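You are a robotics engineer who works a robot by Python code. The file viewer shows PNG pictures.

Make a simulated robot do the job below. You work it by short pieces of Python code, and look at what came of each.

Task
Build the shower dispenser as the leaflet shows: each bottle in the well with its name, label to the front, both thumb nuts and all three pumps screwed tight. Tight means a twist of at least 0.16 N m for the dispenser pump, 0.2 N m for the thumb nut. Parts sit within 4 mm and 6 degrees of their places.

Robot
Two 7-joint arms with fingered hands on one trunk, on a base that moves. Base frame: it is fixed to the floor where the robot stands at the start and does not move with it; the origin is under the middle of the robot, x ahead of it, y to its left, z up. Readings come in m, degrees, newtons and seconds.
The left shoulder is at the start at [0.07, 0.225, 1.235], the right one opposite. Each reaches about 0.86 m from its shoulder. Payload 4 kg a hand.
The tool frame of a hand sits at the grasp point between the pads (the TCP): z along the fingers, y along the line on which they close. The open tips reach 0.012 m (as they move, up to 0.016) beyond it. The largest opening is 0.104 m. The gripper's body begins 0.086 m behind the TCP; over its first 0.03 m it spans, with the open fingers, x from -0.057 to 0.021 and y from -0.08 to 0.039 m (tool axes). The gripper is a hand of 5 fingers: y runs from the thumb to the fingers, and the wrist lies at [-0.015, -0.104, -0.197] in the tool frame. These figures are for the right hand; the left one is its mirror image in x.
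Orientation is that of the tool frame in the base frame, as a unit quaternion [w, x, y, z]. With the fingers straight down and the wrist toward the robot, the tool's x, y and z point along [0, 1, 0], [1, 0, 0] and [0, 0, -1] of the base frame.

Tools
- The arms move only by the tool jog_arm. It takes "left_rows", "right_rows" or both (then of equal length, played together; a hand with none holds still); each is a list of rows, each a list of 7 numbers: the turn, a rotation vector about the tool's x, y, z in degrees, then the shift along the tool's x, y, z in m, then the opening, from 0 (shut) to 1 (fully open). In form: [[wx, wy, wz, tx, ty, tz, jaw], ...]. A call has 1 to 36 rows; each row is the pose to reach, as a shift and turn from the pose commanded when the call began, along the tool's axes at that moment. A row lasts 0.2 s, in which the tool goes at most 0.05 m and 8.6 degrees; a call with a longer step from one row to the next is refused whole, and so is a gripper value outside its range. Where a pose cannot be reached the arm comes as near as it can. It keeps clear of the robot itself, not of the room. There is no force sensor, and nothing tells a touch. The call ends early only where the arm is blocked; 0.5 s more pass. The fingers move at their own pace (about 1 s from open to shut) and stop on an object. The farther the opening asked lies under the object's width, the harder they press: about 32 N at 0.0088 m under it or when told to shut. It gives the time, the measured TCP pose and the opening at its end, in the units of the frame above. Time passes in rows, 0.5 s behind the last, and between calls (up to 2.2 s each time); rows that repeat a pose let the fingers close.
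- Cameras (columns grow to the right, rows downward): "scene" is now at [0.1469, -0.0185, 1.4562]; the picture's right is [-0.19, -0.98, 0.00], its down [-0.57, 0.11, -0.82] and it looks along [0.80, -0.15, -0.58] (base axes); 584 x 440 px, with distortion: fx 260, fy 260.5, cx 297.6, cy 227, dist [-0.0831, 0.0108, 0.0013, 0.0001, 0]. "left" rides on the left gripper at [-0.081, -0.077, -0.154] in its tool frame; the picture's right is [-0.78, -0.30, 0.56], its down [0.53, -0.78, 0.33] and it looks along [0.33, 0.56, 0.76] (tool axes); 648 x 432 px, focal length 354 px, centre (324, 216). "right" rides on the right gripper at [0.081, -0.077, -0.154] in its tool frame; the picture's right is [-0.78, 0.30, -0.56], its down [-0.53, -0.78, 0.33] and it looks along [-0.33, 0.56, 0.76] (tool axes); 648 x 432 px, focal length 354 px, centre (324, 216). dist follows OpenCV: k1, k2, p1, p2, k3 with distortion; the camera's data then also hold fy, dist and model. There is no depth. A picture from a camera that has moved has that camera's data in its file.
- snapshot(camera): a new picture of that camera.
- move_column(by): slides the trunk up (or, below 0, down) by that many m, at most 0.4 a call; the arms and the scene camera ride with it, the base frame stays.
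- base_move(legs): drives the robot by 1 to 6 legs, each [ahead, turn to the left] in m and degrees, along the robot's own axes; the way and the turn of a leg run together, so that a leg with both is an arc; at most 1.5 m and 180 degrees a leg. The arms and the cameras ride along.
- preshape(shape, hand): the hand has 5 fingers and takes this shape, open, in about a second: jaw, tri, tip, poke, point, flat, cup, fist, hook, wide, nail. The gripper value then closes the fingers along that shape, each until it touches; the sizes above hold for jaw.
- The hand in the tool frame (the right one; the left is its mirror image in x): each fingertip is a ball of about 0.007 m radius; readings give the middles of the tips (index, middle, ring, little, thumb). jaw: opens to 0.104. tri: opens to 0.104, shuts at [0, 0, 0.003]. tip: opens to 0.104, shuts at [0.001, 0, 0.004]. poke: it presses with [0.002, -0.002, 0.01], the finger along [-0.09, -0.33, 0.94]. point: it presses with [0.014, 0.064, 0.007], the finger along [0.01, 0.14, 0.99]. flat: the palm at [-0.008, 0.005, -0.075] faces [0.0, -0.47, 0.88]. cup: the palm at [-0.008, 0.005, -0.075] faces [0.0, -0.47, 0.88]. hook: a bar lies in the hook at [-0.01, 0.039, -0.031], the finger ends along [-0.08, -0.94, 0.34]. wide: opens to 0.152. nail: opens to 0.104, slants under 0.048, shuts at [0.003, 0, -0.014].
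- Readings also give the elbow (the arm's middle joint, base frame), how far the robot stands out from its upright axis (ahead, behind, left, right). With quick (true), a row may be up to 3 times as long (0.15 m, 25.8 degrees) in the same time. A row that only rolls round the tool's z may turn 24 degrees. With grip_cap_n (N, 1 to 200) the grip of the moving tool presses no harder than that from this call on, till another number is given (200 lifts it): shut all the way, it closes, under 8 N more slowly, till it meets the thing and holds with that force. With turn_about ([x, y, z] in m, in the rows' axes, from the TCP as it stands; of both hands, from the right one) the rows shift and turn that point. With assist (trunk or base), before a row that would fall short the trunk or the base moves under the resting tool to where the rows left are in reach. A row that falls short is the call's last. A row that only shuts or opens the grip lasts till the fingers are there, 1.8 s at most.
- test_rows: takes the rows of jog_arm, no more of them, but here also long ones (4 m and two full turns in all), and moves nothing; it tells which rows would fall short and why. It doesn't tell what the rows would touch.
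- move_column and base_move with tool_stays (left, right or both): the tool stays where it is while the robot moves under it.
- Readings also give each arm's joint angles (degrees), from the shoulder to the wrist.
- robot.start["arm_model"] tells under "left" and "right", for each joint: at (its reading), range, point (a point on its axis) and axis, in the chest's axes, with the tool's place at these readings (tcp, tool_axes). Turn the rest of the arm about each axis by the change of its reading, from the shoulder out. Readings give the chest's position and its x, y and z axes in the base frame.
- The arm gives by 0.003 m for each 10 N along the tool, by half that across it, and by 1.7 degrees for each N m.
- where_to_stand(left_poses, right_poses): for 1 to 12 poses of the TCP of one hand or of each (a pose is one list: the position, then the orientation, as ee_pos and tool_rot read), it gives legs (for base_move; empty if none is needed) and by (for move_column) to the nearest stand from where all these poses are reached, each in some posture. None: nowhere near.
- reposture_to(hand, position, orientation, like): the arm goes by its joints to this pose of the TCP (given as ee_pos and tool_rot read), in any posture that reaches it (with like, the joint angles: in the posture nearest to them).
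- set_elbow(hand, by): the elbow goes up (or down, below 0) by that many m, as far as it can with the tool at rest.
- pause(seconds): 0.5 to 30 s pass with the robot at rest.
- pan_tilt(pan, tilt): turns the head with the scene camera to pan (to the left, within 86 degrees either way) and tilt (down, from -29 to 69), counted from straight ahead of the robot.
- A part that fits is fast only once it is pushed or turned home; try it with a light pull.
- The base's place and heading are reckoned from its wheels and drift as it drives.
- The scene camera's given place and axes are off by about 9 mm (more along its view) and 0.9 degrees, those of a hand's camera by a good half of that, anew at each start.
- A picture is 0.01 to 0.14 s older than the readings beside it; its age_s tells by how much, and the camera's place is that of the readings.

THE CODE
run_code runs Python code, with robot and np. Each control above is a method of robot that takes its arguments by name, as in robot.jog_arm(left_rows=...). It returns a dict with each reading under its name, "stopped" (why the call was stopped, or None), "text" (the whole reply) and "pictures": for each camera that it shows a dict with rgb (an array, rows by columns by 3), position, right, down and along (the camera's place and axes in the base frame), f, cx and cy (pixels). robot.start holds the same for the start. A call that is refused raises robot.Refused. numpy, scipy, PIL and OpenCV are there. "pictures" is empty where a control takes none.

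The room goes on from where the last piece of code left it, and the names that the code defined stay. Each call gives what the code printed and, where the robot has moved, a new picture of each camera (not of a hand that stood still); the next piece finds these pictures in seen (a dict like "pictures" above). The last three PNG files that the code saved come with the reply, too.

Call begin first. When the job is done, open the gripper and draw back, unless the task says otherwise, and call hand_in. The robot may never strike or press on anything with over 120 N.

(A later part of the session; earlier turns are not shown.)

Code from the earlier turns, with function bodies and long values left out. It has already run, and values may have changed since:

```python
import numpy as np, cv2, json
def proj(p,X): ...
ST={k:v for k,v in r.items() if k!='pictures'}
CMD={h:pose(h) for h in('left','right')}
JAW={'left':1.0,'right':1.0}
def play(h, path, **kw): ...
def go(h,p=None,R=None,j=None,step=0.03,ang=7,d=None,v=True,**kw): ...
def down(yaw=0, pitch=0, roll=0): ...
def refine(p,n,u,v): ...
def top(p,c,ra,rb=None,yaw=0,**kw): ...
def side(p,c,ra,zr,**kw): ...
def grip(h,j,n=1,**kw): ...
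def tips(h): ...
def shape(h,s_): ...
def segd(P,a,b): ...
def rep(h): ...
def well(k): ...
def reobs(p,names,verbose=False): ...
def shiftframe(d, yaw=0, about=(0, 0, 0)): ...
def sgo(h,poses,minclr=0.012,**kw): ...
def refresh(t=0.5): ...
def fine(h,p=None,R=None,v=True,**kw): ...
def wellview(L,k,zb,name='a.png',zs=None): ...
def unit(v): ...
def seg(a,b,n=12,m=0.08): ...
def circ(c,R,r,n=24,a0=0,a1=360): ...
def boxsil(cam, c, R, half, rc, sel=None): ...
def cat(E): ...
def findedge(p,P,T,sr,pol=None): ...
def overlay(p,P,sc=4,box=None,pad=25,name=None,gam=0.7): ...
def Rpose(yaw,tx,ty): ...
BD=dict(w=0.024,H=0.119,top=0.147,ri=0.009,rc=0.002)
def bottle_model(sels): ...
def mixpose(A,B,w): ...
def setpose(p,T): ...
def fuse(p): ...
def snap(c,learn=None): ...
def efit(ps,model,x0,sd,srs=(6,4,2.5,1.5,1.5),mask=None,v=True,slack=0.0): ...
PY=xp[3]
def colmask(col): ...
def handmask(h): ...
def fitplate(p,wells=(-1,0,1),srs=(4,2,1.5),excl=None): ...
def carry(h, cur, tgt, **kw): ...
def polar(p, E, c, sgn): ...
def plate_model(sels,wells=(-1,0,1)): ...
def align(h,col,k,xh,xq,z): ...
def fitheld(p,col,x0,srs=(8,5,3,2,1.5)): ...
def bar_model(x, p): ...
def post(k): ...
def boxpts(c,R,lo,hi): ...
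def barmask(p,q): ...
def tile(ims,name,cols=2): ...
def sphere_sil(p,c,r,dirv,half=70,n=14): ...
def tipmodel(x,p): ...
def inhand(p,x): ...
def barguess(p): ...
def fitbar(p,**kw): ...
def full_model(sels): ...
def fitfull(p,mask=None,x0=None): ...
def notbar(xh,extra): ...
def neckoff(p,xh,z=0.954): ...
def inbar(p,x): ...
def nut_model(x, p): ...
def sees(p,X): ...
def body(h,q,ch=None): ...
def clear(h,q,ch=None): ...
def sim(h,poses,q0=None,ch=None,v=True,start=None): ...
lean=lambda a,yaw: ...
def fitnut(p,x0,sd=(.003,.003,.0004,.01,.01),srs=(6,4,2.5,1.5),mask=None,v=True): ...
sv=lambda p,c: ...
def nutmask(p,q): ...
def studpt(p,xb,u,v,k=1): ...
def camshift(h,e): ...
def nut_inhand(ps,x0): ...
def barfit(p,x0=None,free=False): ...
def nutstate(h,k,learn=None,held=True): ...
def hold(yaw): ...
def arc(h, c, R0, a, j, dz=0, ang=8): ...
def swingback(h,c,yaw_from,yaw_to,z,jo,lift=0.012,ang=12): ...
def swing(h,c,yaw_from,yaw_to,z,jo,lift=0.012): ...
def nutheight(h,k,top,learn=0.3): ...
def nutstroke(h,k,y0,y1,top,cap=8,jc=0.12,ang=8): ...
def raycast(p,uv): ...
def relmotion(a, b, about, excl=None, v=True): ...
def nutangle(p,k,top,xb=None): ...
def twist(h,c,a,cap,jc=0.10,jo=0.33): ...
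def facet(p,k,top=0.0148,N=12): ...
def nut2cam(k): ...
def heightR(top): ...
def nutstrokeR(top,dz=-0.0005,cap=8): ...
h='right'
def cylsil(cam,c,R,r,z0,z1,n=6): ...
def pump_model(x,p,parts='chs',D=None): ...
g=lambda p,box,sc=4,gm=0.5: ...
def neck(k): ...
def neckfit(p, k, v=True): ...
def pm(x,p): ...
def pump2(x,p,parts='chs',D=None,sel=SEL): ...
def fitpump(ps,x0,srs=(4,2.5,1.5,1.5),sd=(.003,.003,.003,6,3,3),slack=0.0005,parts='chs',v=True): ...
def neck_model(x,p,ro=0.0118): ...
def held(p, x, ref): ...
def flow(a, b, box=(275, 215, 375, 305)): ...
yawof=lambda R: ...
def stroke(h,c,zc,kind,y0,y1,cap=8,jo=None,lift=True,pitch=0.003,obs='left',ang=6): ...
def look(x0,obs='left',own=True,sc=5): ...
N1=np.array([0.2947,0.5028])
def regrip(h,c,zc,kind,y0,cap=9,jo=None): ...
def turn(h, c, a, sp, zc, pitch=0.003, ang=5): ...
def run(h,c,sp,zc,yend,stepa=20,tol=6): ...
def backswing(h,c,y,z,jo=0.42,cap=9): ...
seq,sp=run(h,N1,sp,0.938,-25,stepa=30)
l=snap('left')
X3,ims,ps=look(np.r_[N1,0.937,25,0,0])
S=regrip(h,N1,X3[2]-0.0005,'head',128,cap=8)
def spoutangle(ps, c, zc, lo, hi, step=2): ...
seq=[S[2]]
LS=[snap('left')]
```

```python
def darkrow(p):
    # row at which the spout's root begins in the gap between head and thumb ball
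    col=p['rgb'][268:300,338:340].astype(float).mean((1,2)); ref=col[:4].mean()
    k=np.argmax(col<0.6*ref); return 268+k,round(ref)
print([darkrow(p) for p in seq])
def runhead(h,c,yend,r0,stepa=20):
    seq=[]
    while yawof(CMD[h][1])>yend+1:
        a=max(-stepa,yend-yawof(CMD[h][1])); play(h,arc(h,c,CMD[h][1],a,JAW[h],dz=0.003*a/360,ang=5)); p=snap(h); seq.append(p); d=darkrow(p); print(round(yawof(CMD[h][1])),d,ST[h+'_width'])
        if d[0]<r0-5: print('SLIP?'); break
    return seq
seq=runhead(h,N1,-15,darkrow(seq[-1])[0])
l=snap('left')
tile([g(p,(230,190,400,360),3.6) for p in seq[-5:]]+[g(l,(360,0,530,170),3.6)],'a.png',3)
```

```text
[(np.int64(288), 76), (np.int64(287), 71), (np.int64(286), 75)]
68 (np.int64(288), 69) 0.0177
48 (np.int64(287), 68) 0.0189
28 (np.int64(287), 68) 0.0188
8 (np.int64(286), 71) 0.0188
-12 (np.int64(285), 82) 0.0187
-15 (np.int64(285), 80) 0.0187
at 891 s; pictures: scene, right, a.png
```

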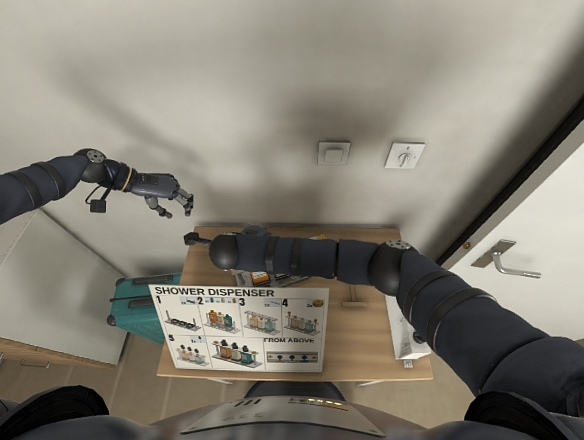

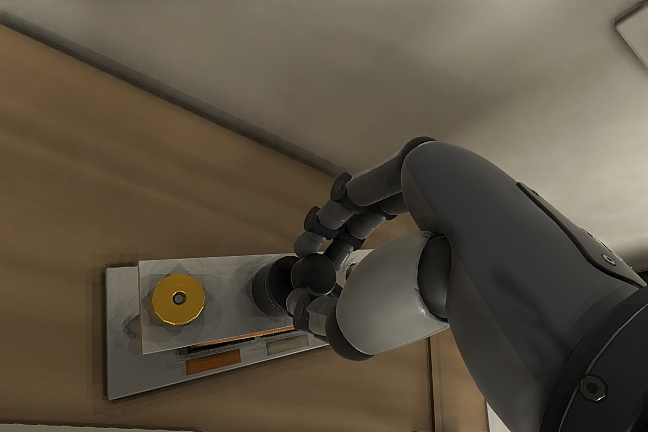

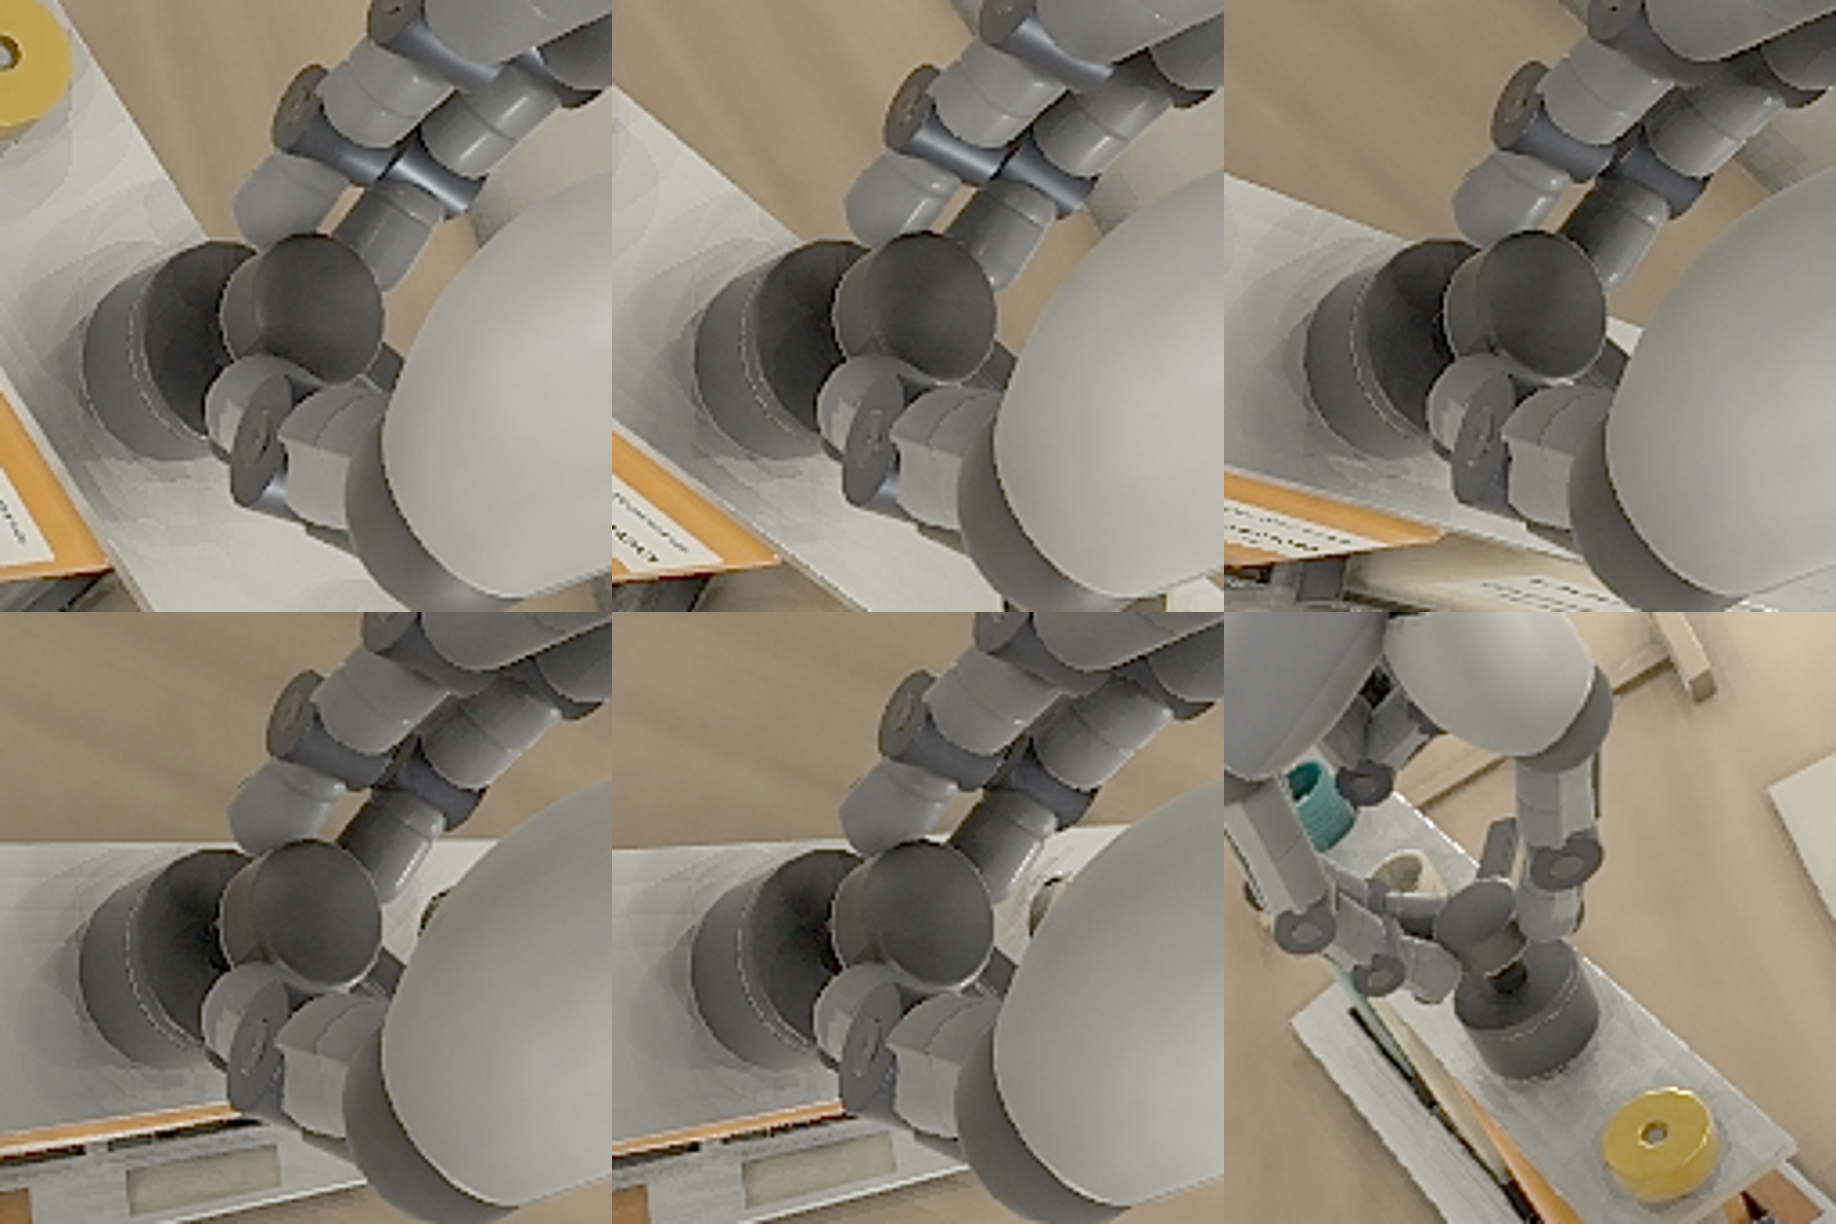

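```python
grip(h,0.36,n=2); go(h,d=[0,0,0.026],step=0.014,v=False)
X4,ims,ps=look(np.r_[N1,0.937,245,0,0])
S=regrip(h,N1,0.937,'collar',128,cap=9)
sp=X4[3]
seq,sp=run(h,N1,sp,0.937,58,stepa=10,tol=4)
tile(ims+[g(p,(200,170,410,380),3) for p in [S[2]]+seq[-3:]],'a.png',3)
```

```text
fit [  0.2954   0.5039   0.9376 246.5957  -0.6395  -0.1097] inl 146/228 slack 0.1
right p [0.2947 0.5009 0.9559] err mm [-0.2 -1.7 -0.6] deg [-0.  -0.  -0.3] w 0.0285 J [ 61.  -8. -93.  36. 111. -66. -95.] elb [0.17 0.22 1.28] clr [ 94. 109. 301.  33.]
hand yaw 117.9 spout 238.8 rel 120.9 score 48 w 0.0263 xyz [0.2955 0.5019 0.9358]
hand yaw 108.2 spout 231.6 rel 123.4 score 47 w 0.0264 xyz [0.2942 0.5024 0.9358]
hand yaw 98.0 spout 219.3 rel 121.3 score 47 w 0.0265 xyz [0.2948 0.5024 0.9361]
hand yaw 88.1 spout 210.4 rel 122.3 score 47 w 0.0265 xyz [0.2942 0.5021 0.9364]
hand yaw 78.2 spout 200.4 rel 122.3 score 48 w 0.0265 xyz [0.2938 0.5023 0.9357]
hand yaw 68.1 spout 191.7 rel 123.5 score 47 w 0.0264 xyz [0.2943 0.5033 0.936 ]
hand yaw 58.0 spout 179.7 rel 121.8 score 42 w 0.0279 xyz [0.2949 0.5027 0.9365]
at 909 s; pictures: scene, right, a.png
```

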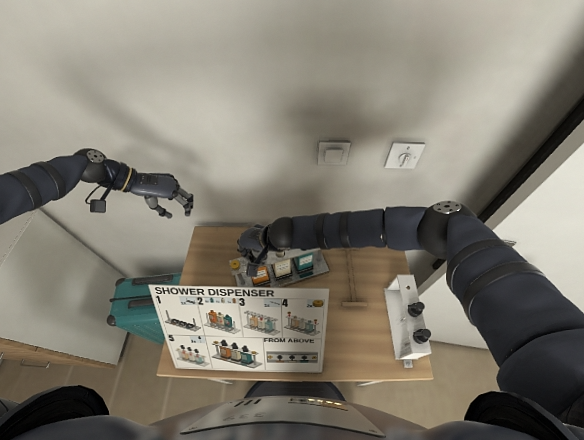

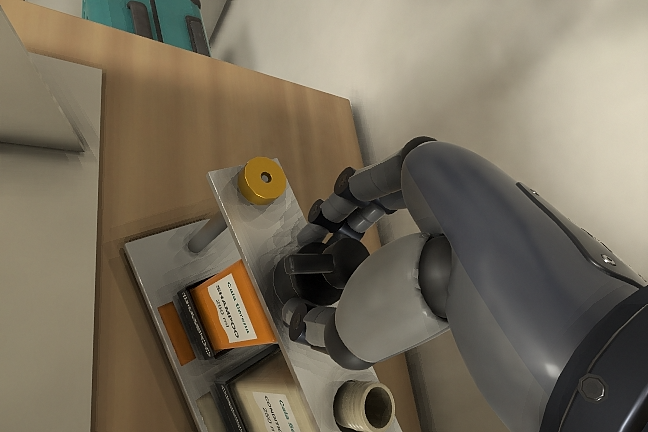

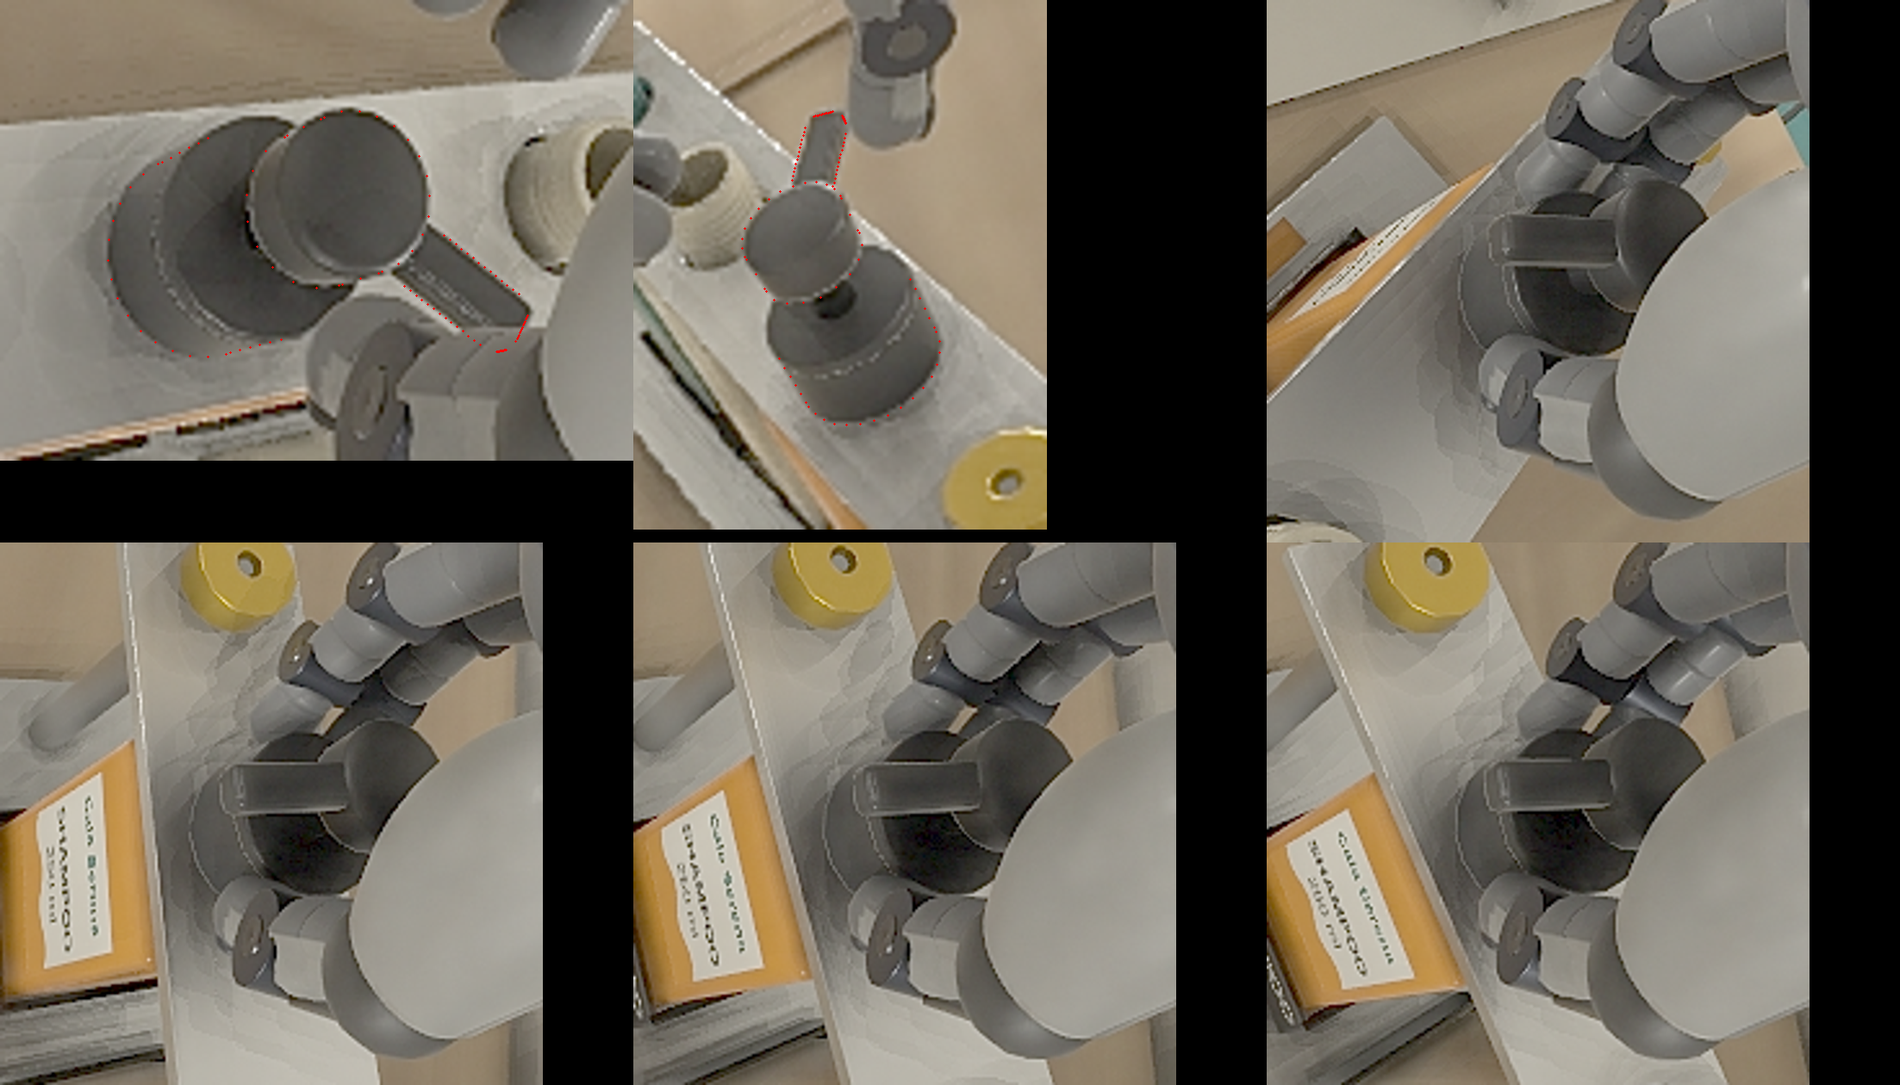

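```python
seq,sp=run(h,N1,sp,0.937,-20,stepa=13,tol=5)
tile([g(p,(150,170,410,400),2.4) for p in seq[-6:]],'a.png',3)
```

```text
hand yaw 45.1 spout 168.3 rel 123.2 score 45 w 0.0282 xyz [0.2949 0.5026 0.9364]
hand yaw 32.0 spout 157.1 rel 125.1 score 44 w 0.0273 xyz [0.2946 0.5027 0.9358]
hand yaw 19.3 spout 143.6 rel 124.2 score 48 w 0.026 xyz [0.2945 0.5039 0.9356]
hand yaw 6.0 spout 130.0 rel 124.0 score 47 w 0.0258 xyz [0.2951 0.5023 0.9357]
hand yaw -6.8 spout 117.1 rel 124.0 score 44 w 0.0261 xyz [0.295  0.5032 0.9359]
hand yaw -19.7 spout 114.0 rel 133.7 score 50 w 0.0261 xyz [0.2928 0.5026 0.9351]
SLIP 9.853744111647144
at 915 s; pictures: scene, right, a.png
```

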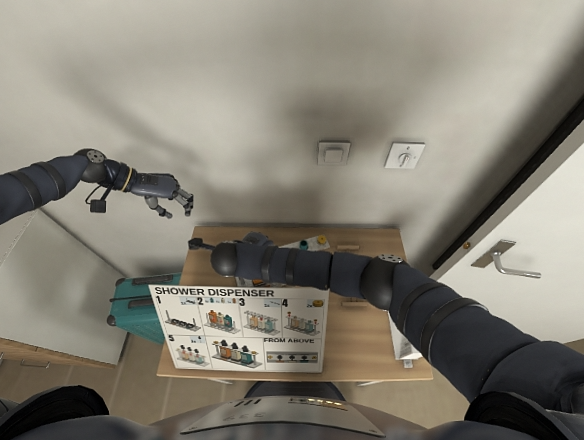

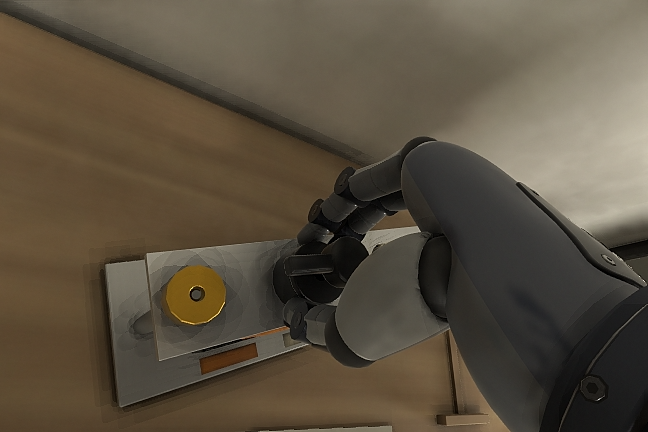

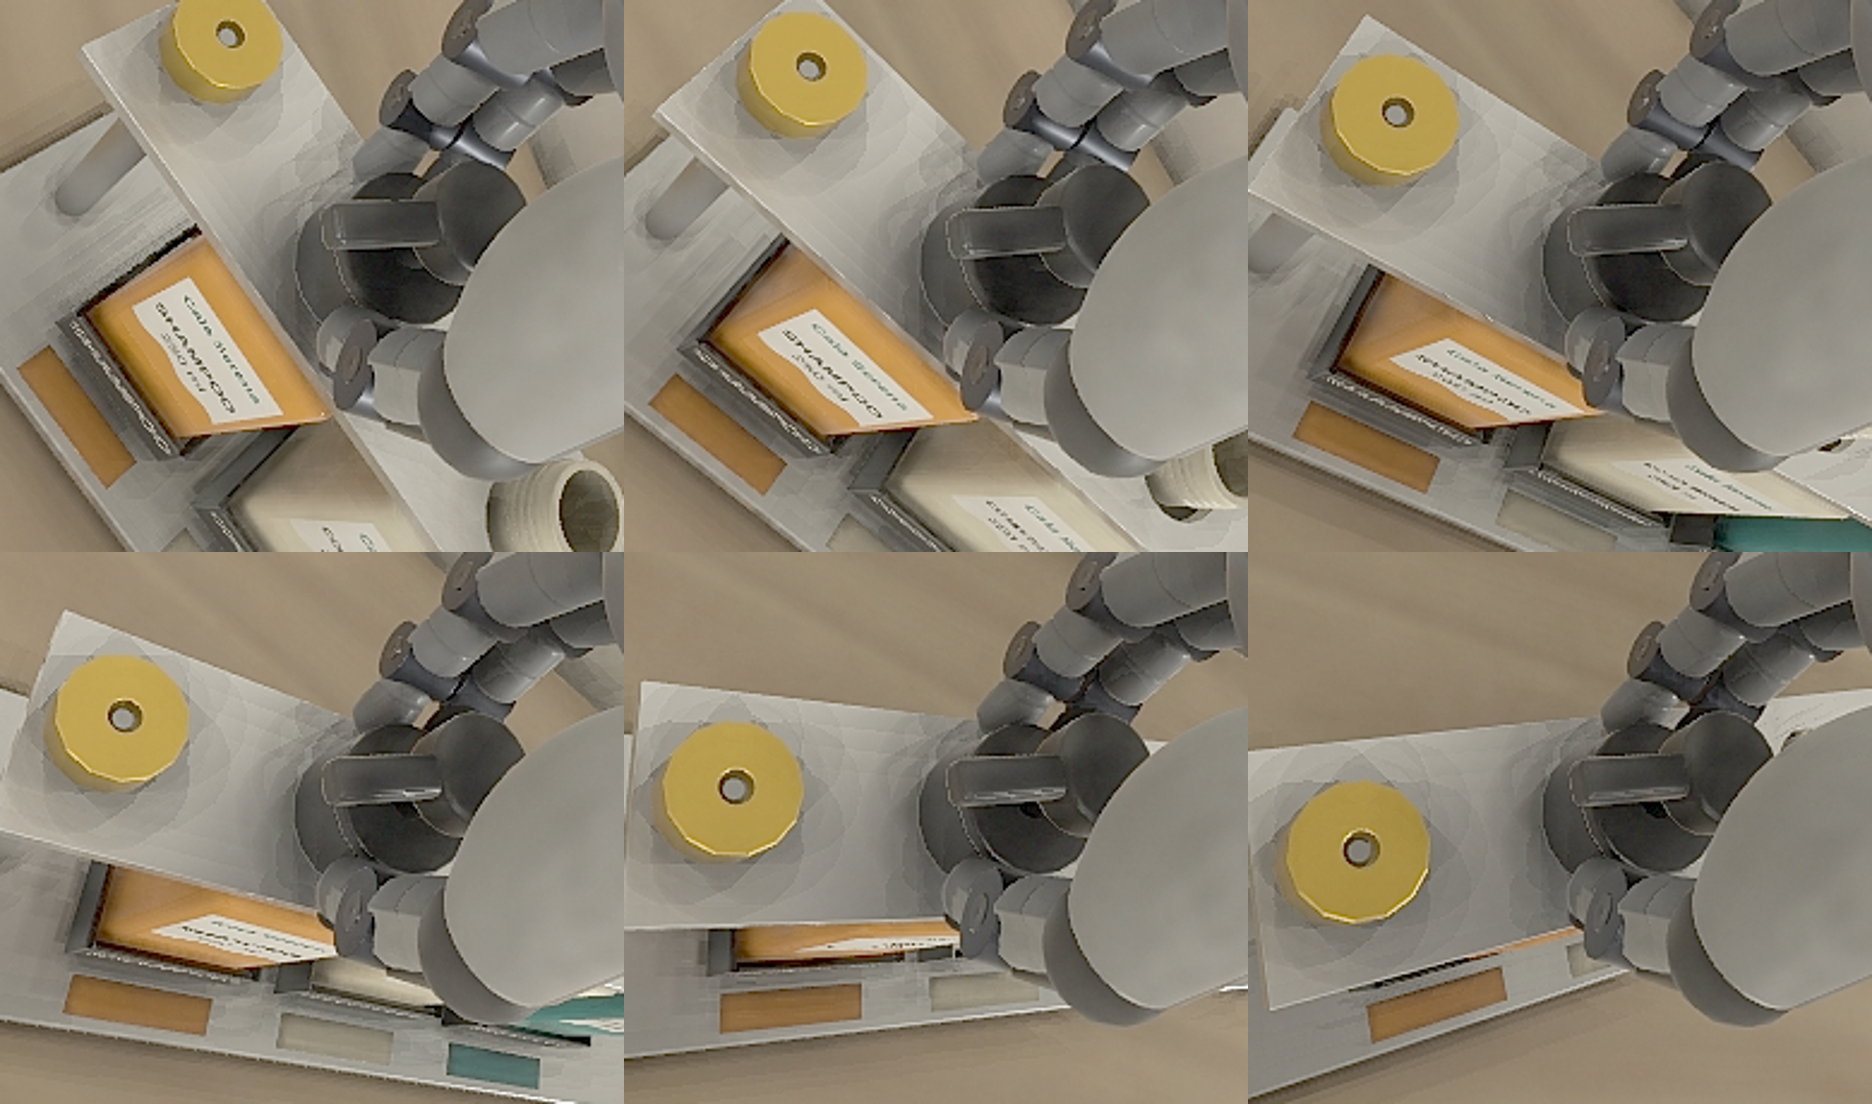

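```python
p=backswing(h,N1,58,0.9555)
sp=104
seq,sp=run(h,N1,sp,0.935,-25,stepa=14,tol=7)
l=snap('left')
tile([g(p,(200,170,410,380),2.2) for p in [p]+seq]+[g(l,(360,0,570,210),2.2)],'a.png',4)
```

```text
hand yaw 44.2 spout 93.1 rel 49.0 score 39 w 0.0246 xyz [0.2943 0.5028 0.9368]
hand yaw 30.2 spout 80.4 rel 50.3 score 36 w 0.0249 xyz [0.2941 0.5032 0.9359]
hand yaw 16.2 spout 67.6 rel 51.4 score 34 w 0.0249 xyz [0.2952 0.5041 0.936 ]
hand yaw 2.1 spout 50.6 rel 48.6 score 56 w 0.025 xyz [0.2942 0.5033 0.9354]
hand yaw -11.8 spout 37.1 rel 48.9 score 48 w 0.0244 xyz [0.2946 0.5033 0.9358]
hand yaw -24.7 spout 23.9 rel 48.5 score 44 w 0.0237 xyz [0.2947 0.5028 0.9366]
at 927 s; pictures: scene, right, a.png
```

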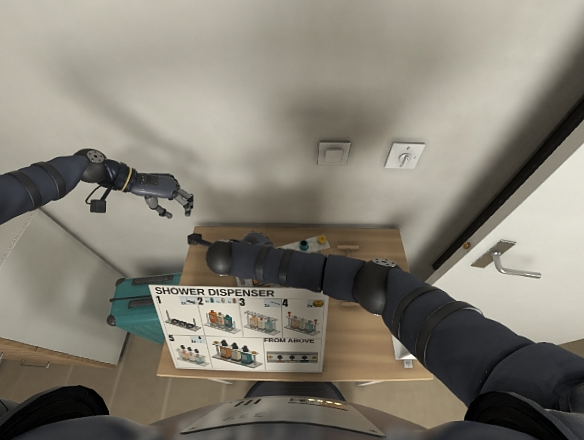

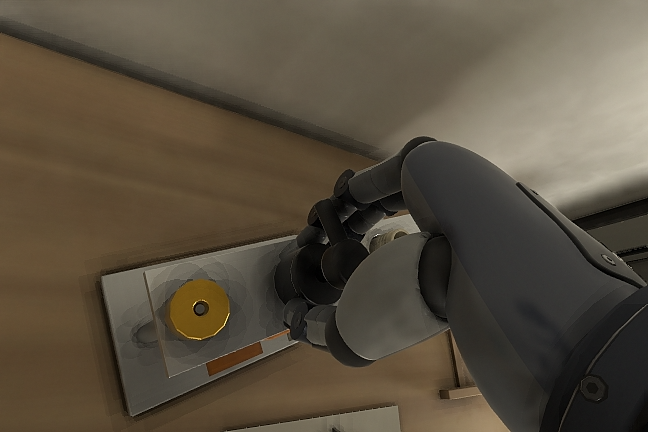

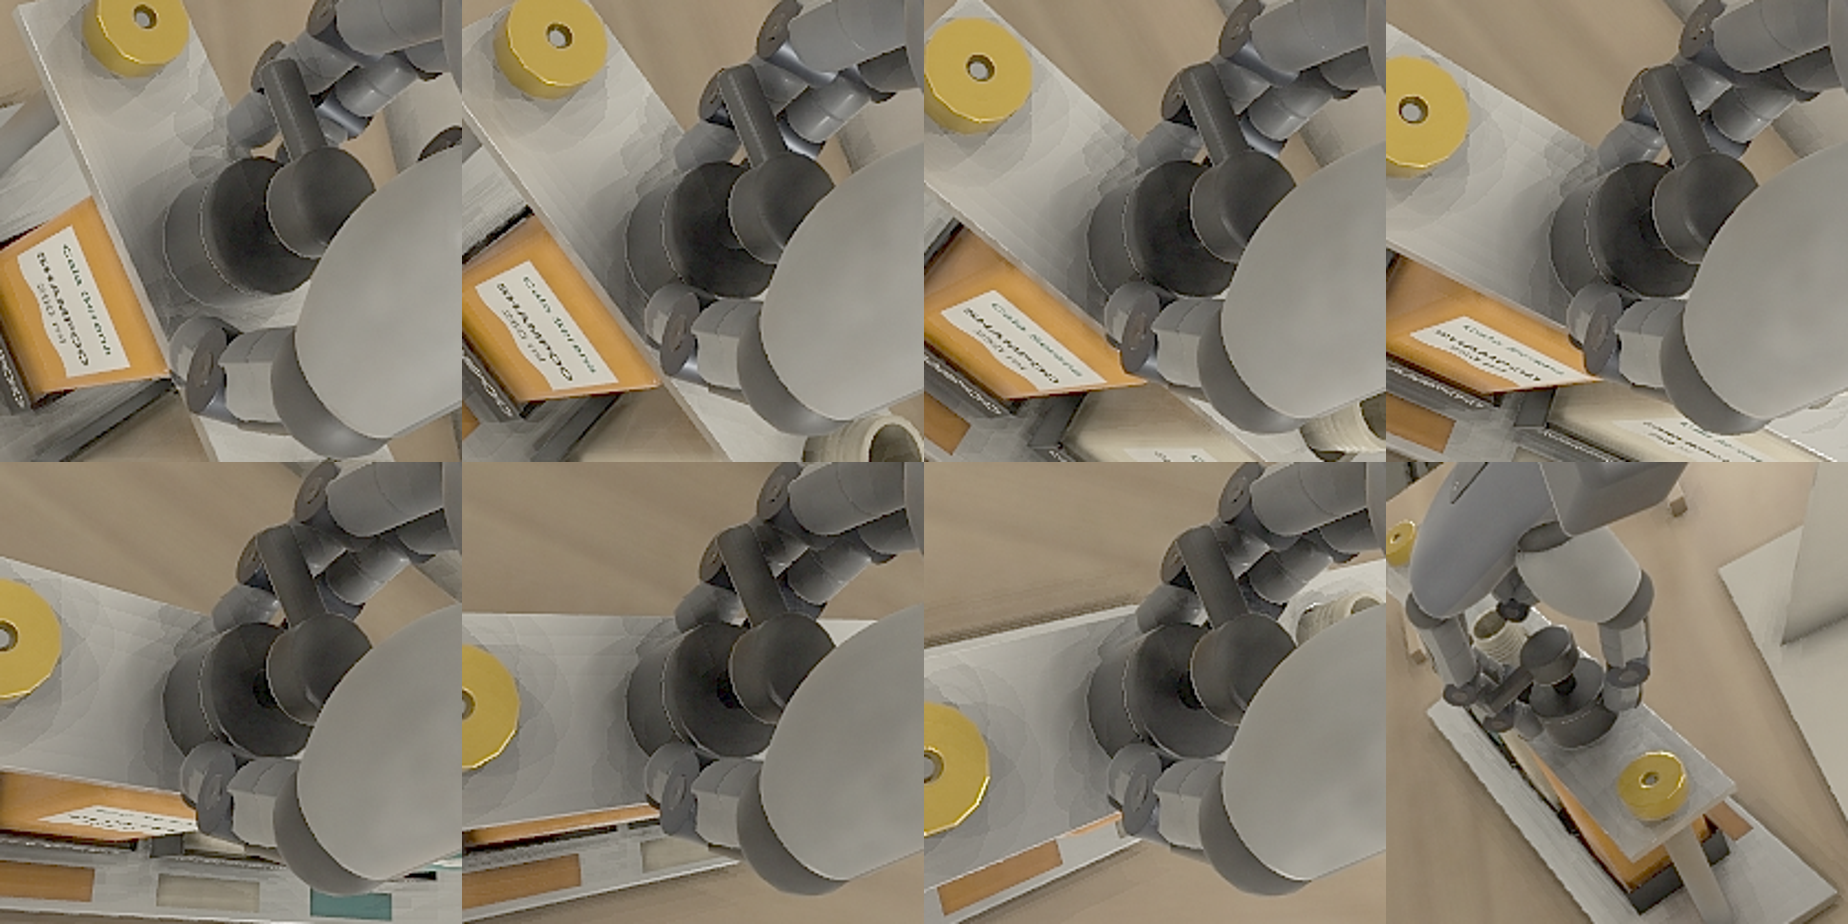

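```python
grip(h,0.56,n=2); go(h,d=[0,0,0.056],step=0.014,v=False)
X5,ims,ps=look(np.r_[N1,0.936,23,0,0])
S=regrip(h,N1,0.9355,'head',128,cap=8)
r0=darkrow(S[2]); print(r0)
seq=runhead(h,N1,-15,r0[0],stepa=15)
l=snap('left')
tile([g(p,(230,190,400,360),3.6) for p in [S[2]]+seq[-2:]]+[g(l,(360,0,530,170),3.6)]+ims,'a.png',3)
```

```text
fit [ 0.2956  0.5038  0.9359 23.2582 -0.7162  0.2427] inl 183/228 slack 0.5
right p [0.294  0.5019 0.9847] err mm [-0.9 -0.6 -0.2] deg [-0.  -0.2  0.3] w 0.0149 J [ 64.  -5. -92.  44. 110. -67. -90.] elb [0.18 0.21 1.29] clr [ 88. 110. 280.  56.]
(np.int64(289), 58)
113 (np.int64(288), 58) 0.0148
98 (np.int64(287), 55) 0.0148
83 (np.int64(287), 65) 0.0152
68 (np.int64(287), 59) 0.0153
53 (np.int64(282), 63) 0.0145
SLIP?
at 945 s; pictures: scene, right, a.png
```

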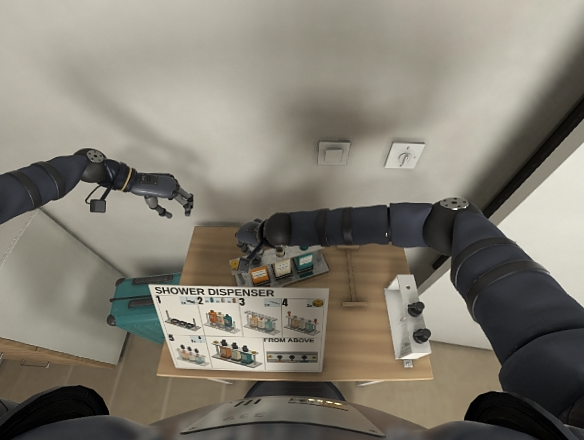

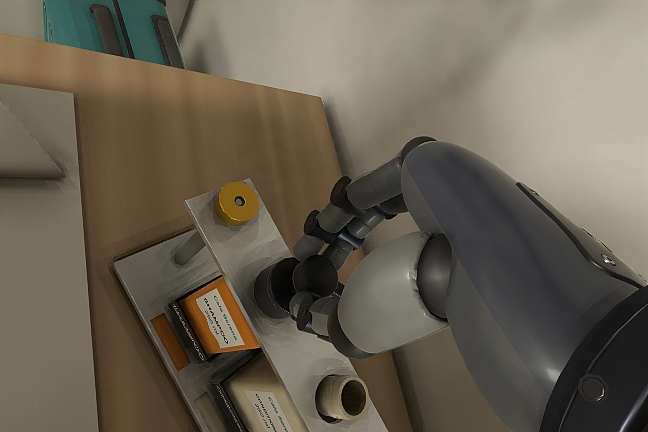

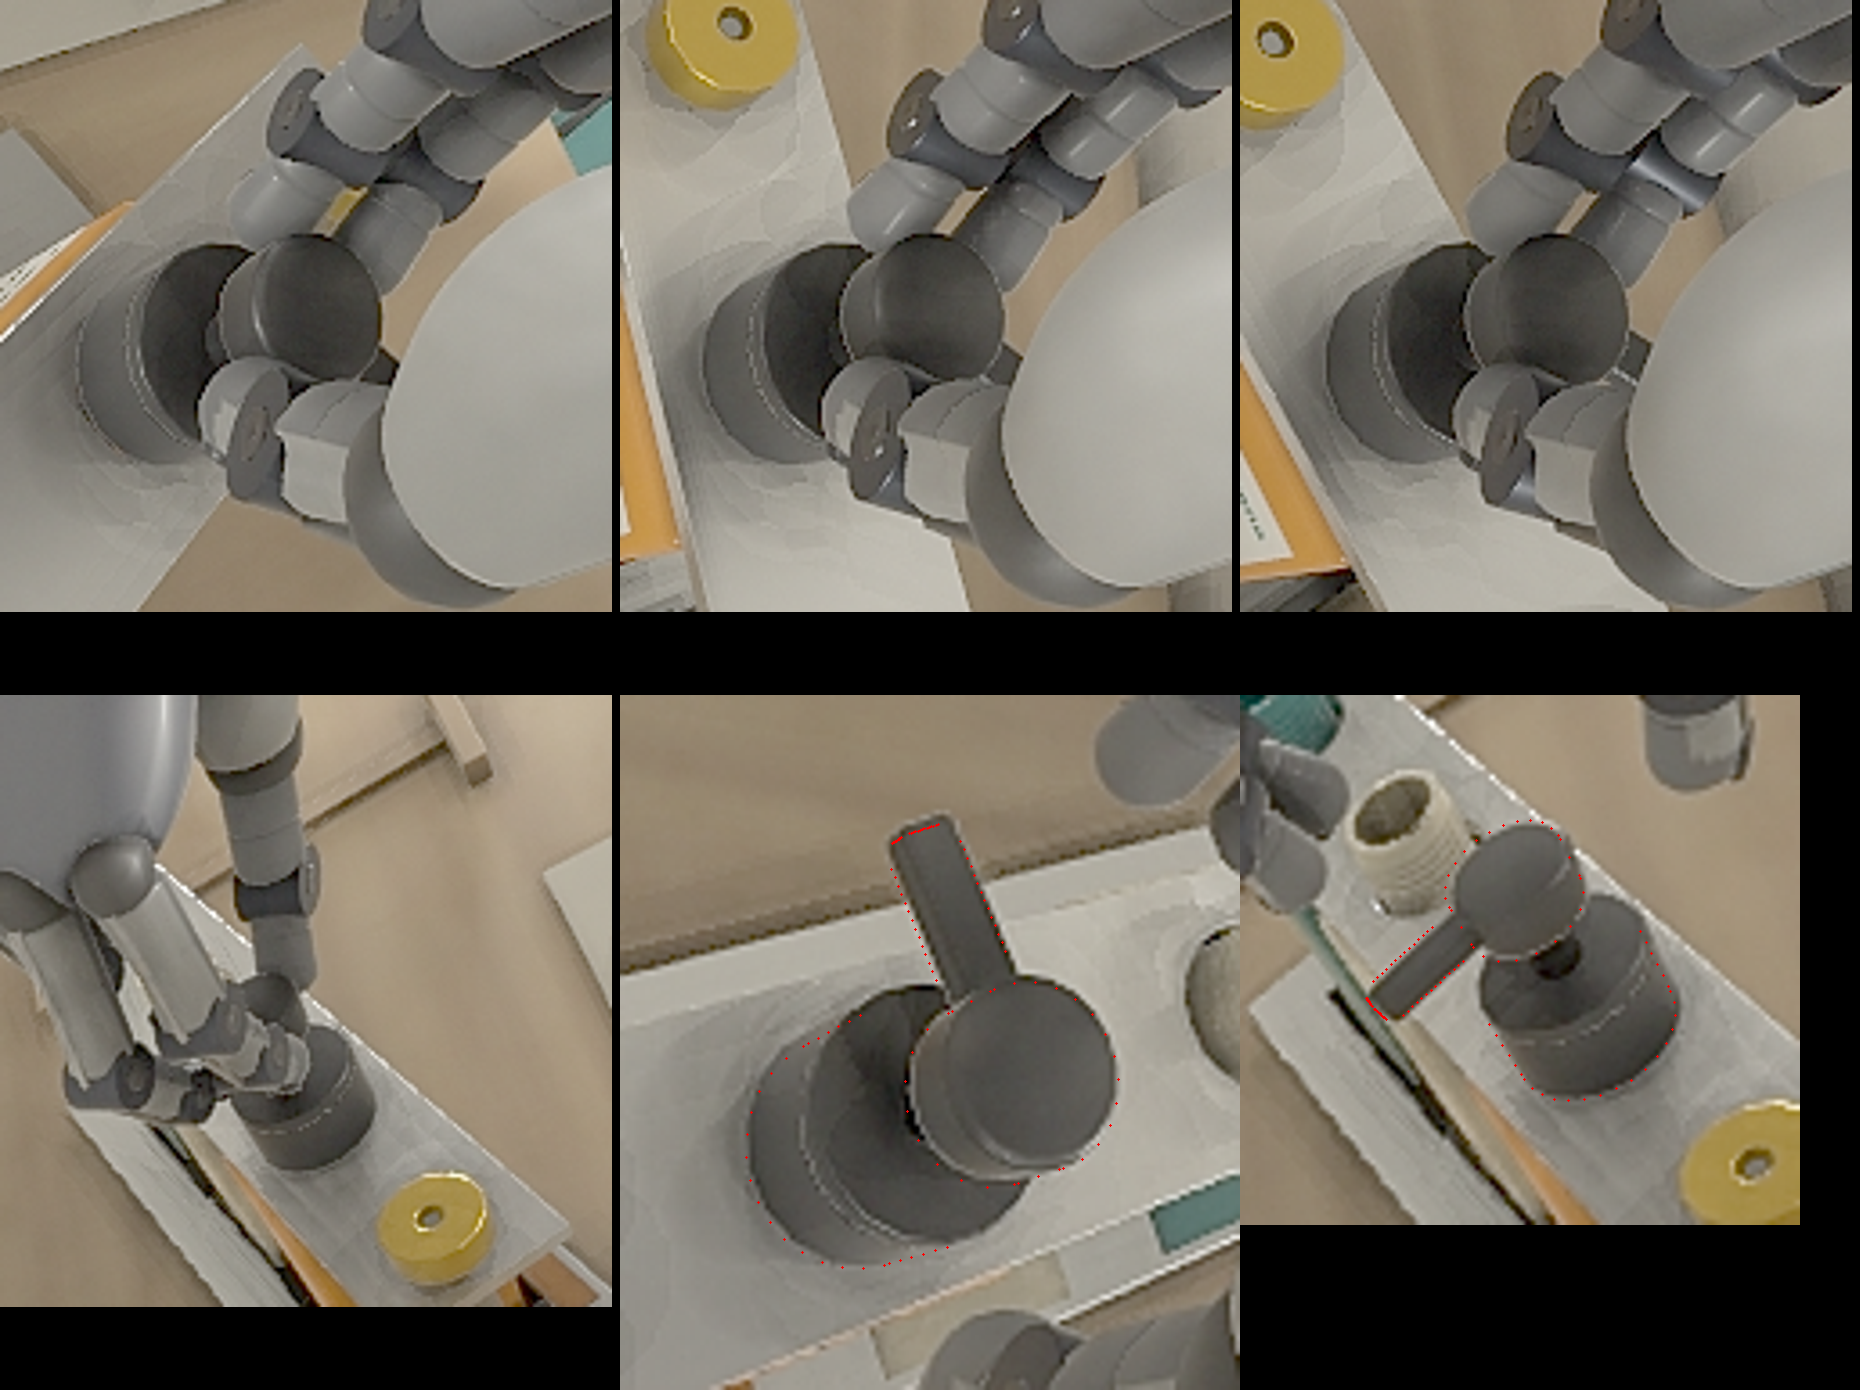

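```python
p3=snap(h); grip(h,0.36,n=2); p4=snap(h); relmotion(p3,p4,CMD[h][0])
go(h,d=[0,0,0.028],step=0.014,v=False)
go(h,R=down(75))
X6,ims,ps=look(np.r_[N1,0.9345,318,0,0])
def bottleyaw(p,k,v=True):
    # yaw of the bottle from its silhouette, with the stand located in the same picture
    m=bottle_model({}); col={1:'orange',0:'beige',-1:'teal'}[k]
    return m
tile(ims+[g(ps[0],(100,200,330,430),3,0.6)],'a.png',3)
print(BD)
```

```text
moved mm [ 0.56 -0.28 -0.17] deg [-0.051 -0.135 -0.228] n 159 med 0.13
right p [0.2957 0.5021 1.0116] err mm [ 1.2 -0.5 -0.7] deg [-0.3 -0.2 -0.2] w 0.0378 J [  75.    9. -110.   81.   74.  -29.    6.] elb [0.2  0.13 1.34] clr [ 92. 165. 197.  78.]
fit [  0.2951   0.5034   0.9344 317.4528   0.2055   0.1455] inl 107/228 slack 0.2
{'w': 0.0242, 'H': 0.119, 'top': 0.146, 'ri': 0.0092, 'rc': 0.002}
at 949 s; pictures: scene, right, a.png
```

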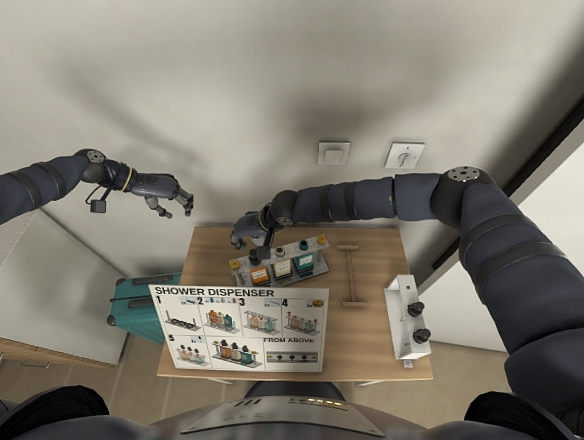

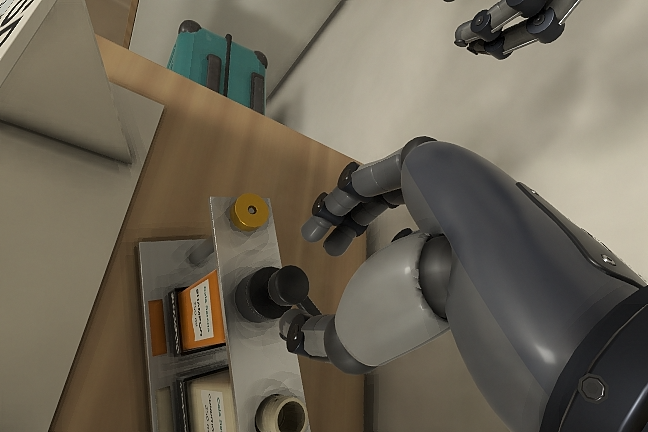

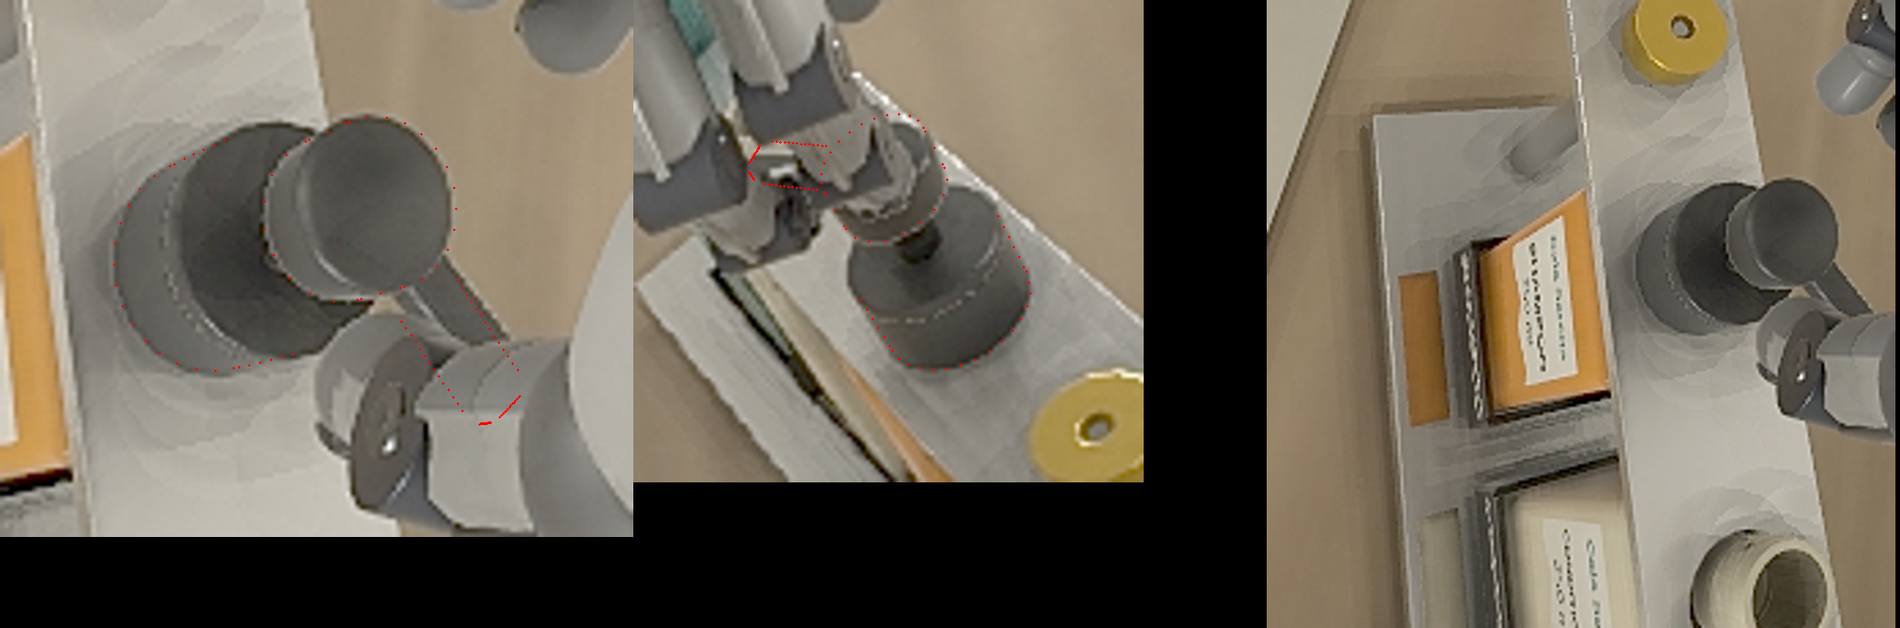

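```python
go(h,np.r_[N1,1.03],down(38))
X6,ims,ps=look(np.r_[N1,0.9345,327,0,0])
im1=top(ps[0],np.r_[N1-0.02*np.array([np.cos(np.radians(PY)),np.sin(np.radians(PY))]),0.87],0.11,0.06,yaw=PY,res=0.0002)
tile(ims+[im1],'a.png',2)
```

```text
right p [0.2936 0.5018 1.029 ] err mm [-1.1 -1.  -1. ] deg [ 0.2 -0.1 -0.1] w 0.0378 J [  67.    9. -100.   92.   33.  -56.   63.] elb [0.19 0.13 1.3 ] clr [ 90. 170. 202.  96.]
fit [  0.2953   0.5034   0.9334 321.0773   0.1778   0.3299] inl 125/228 slack 0.1
at 950 s; pictures: scene, right, a.png
```

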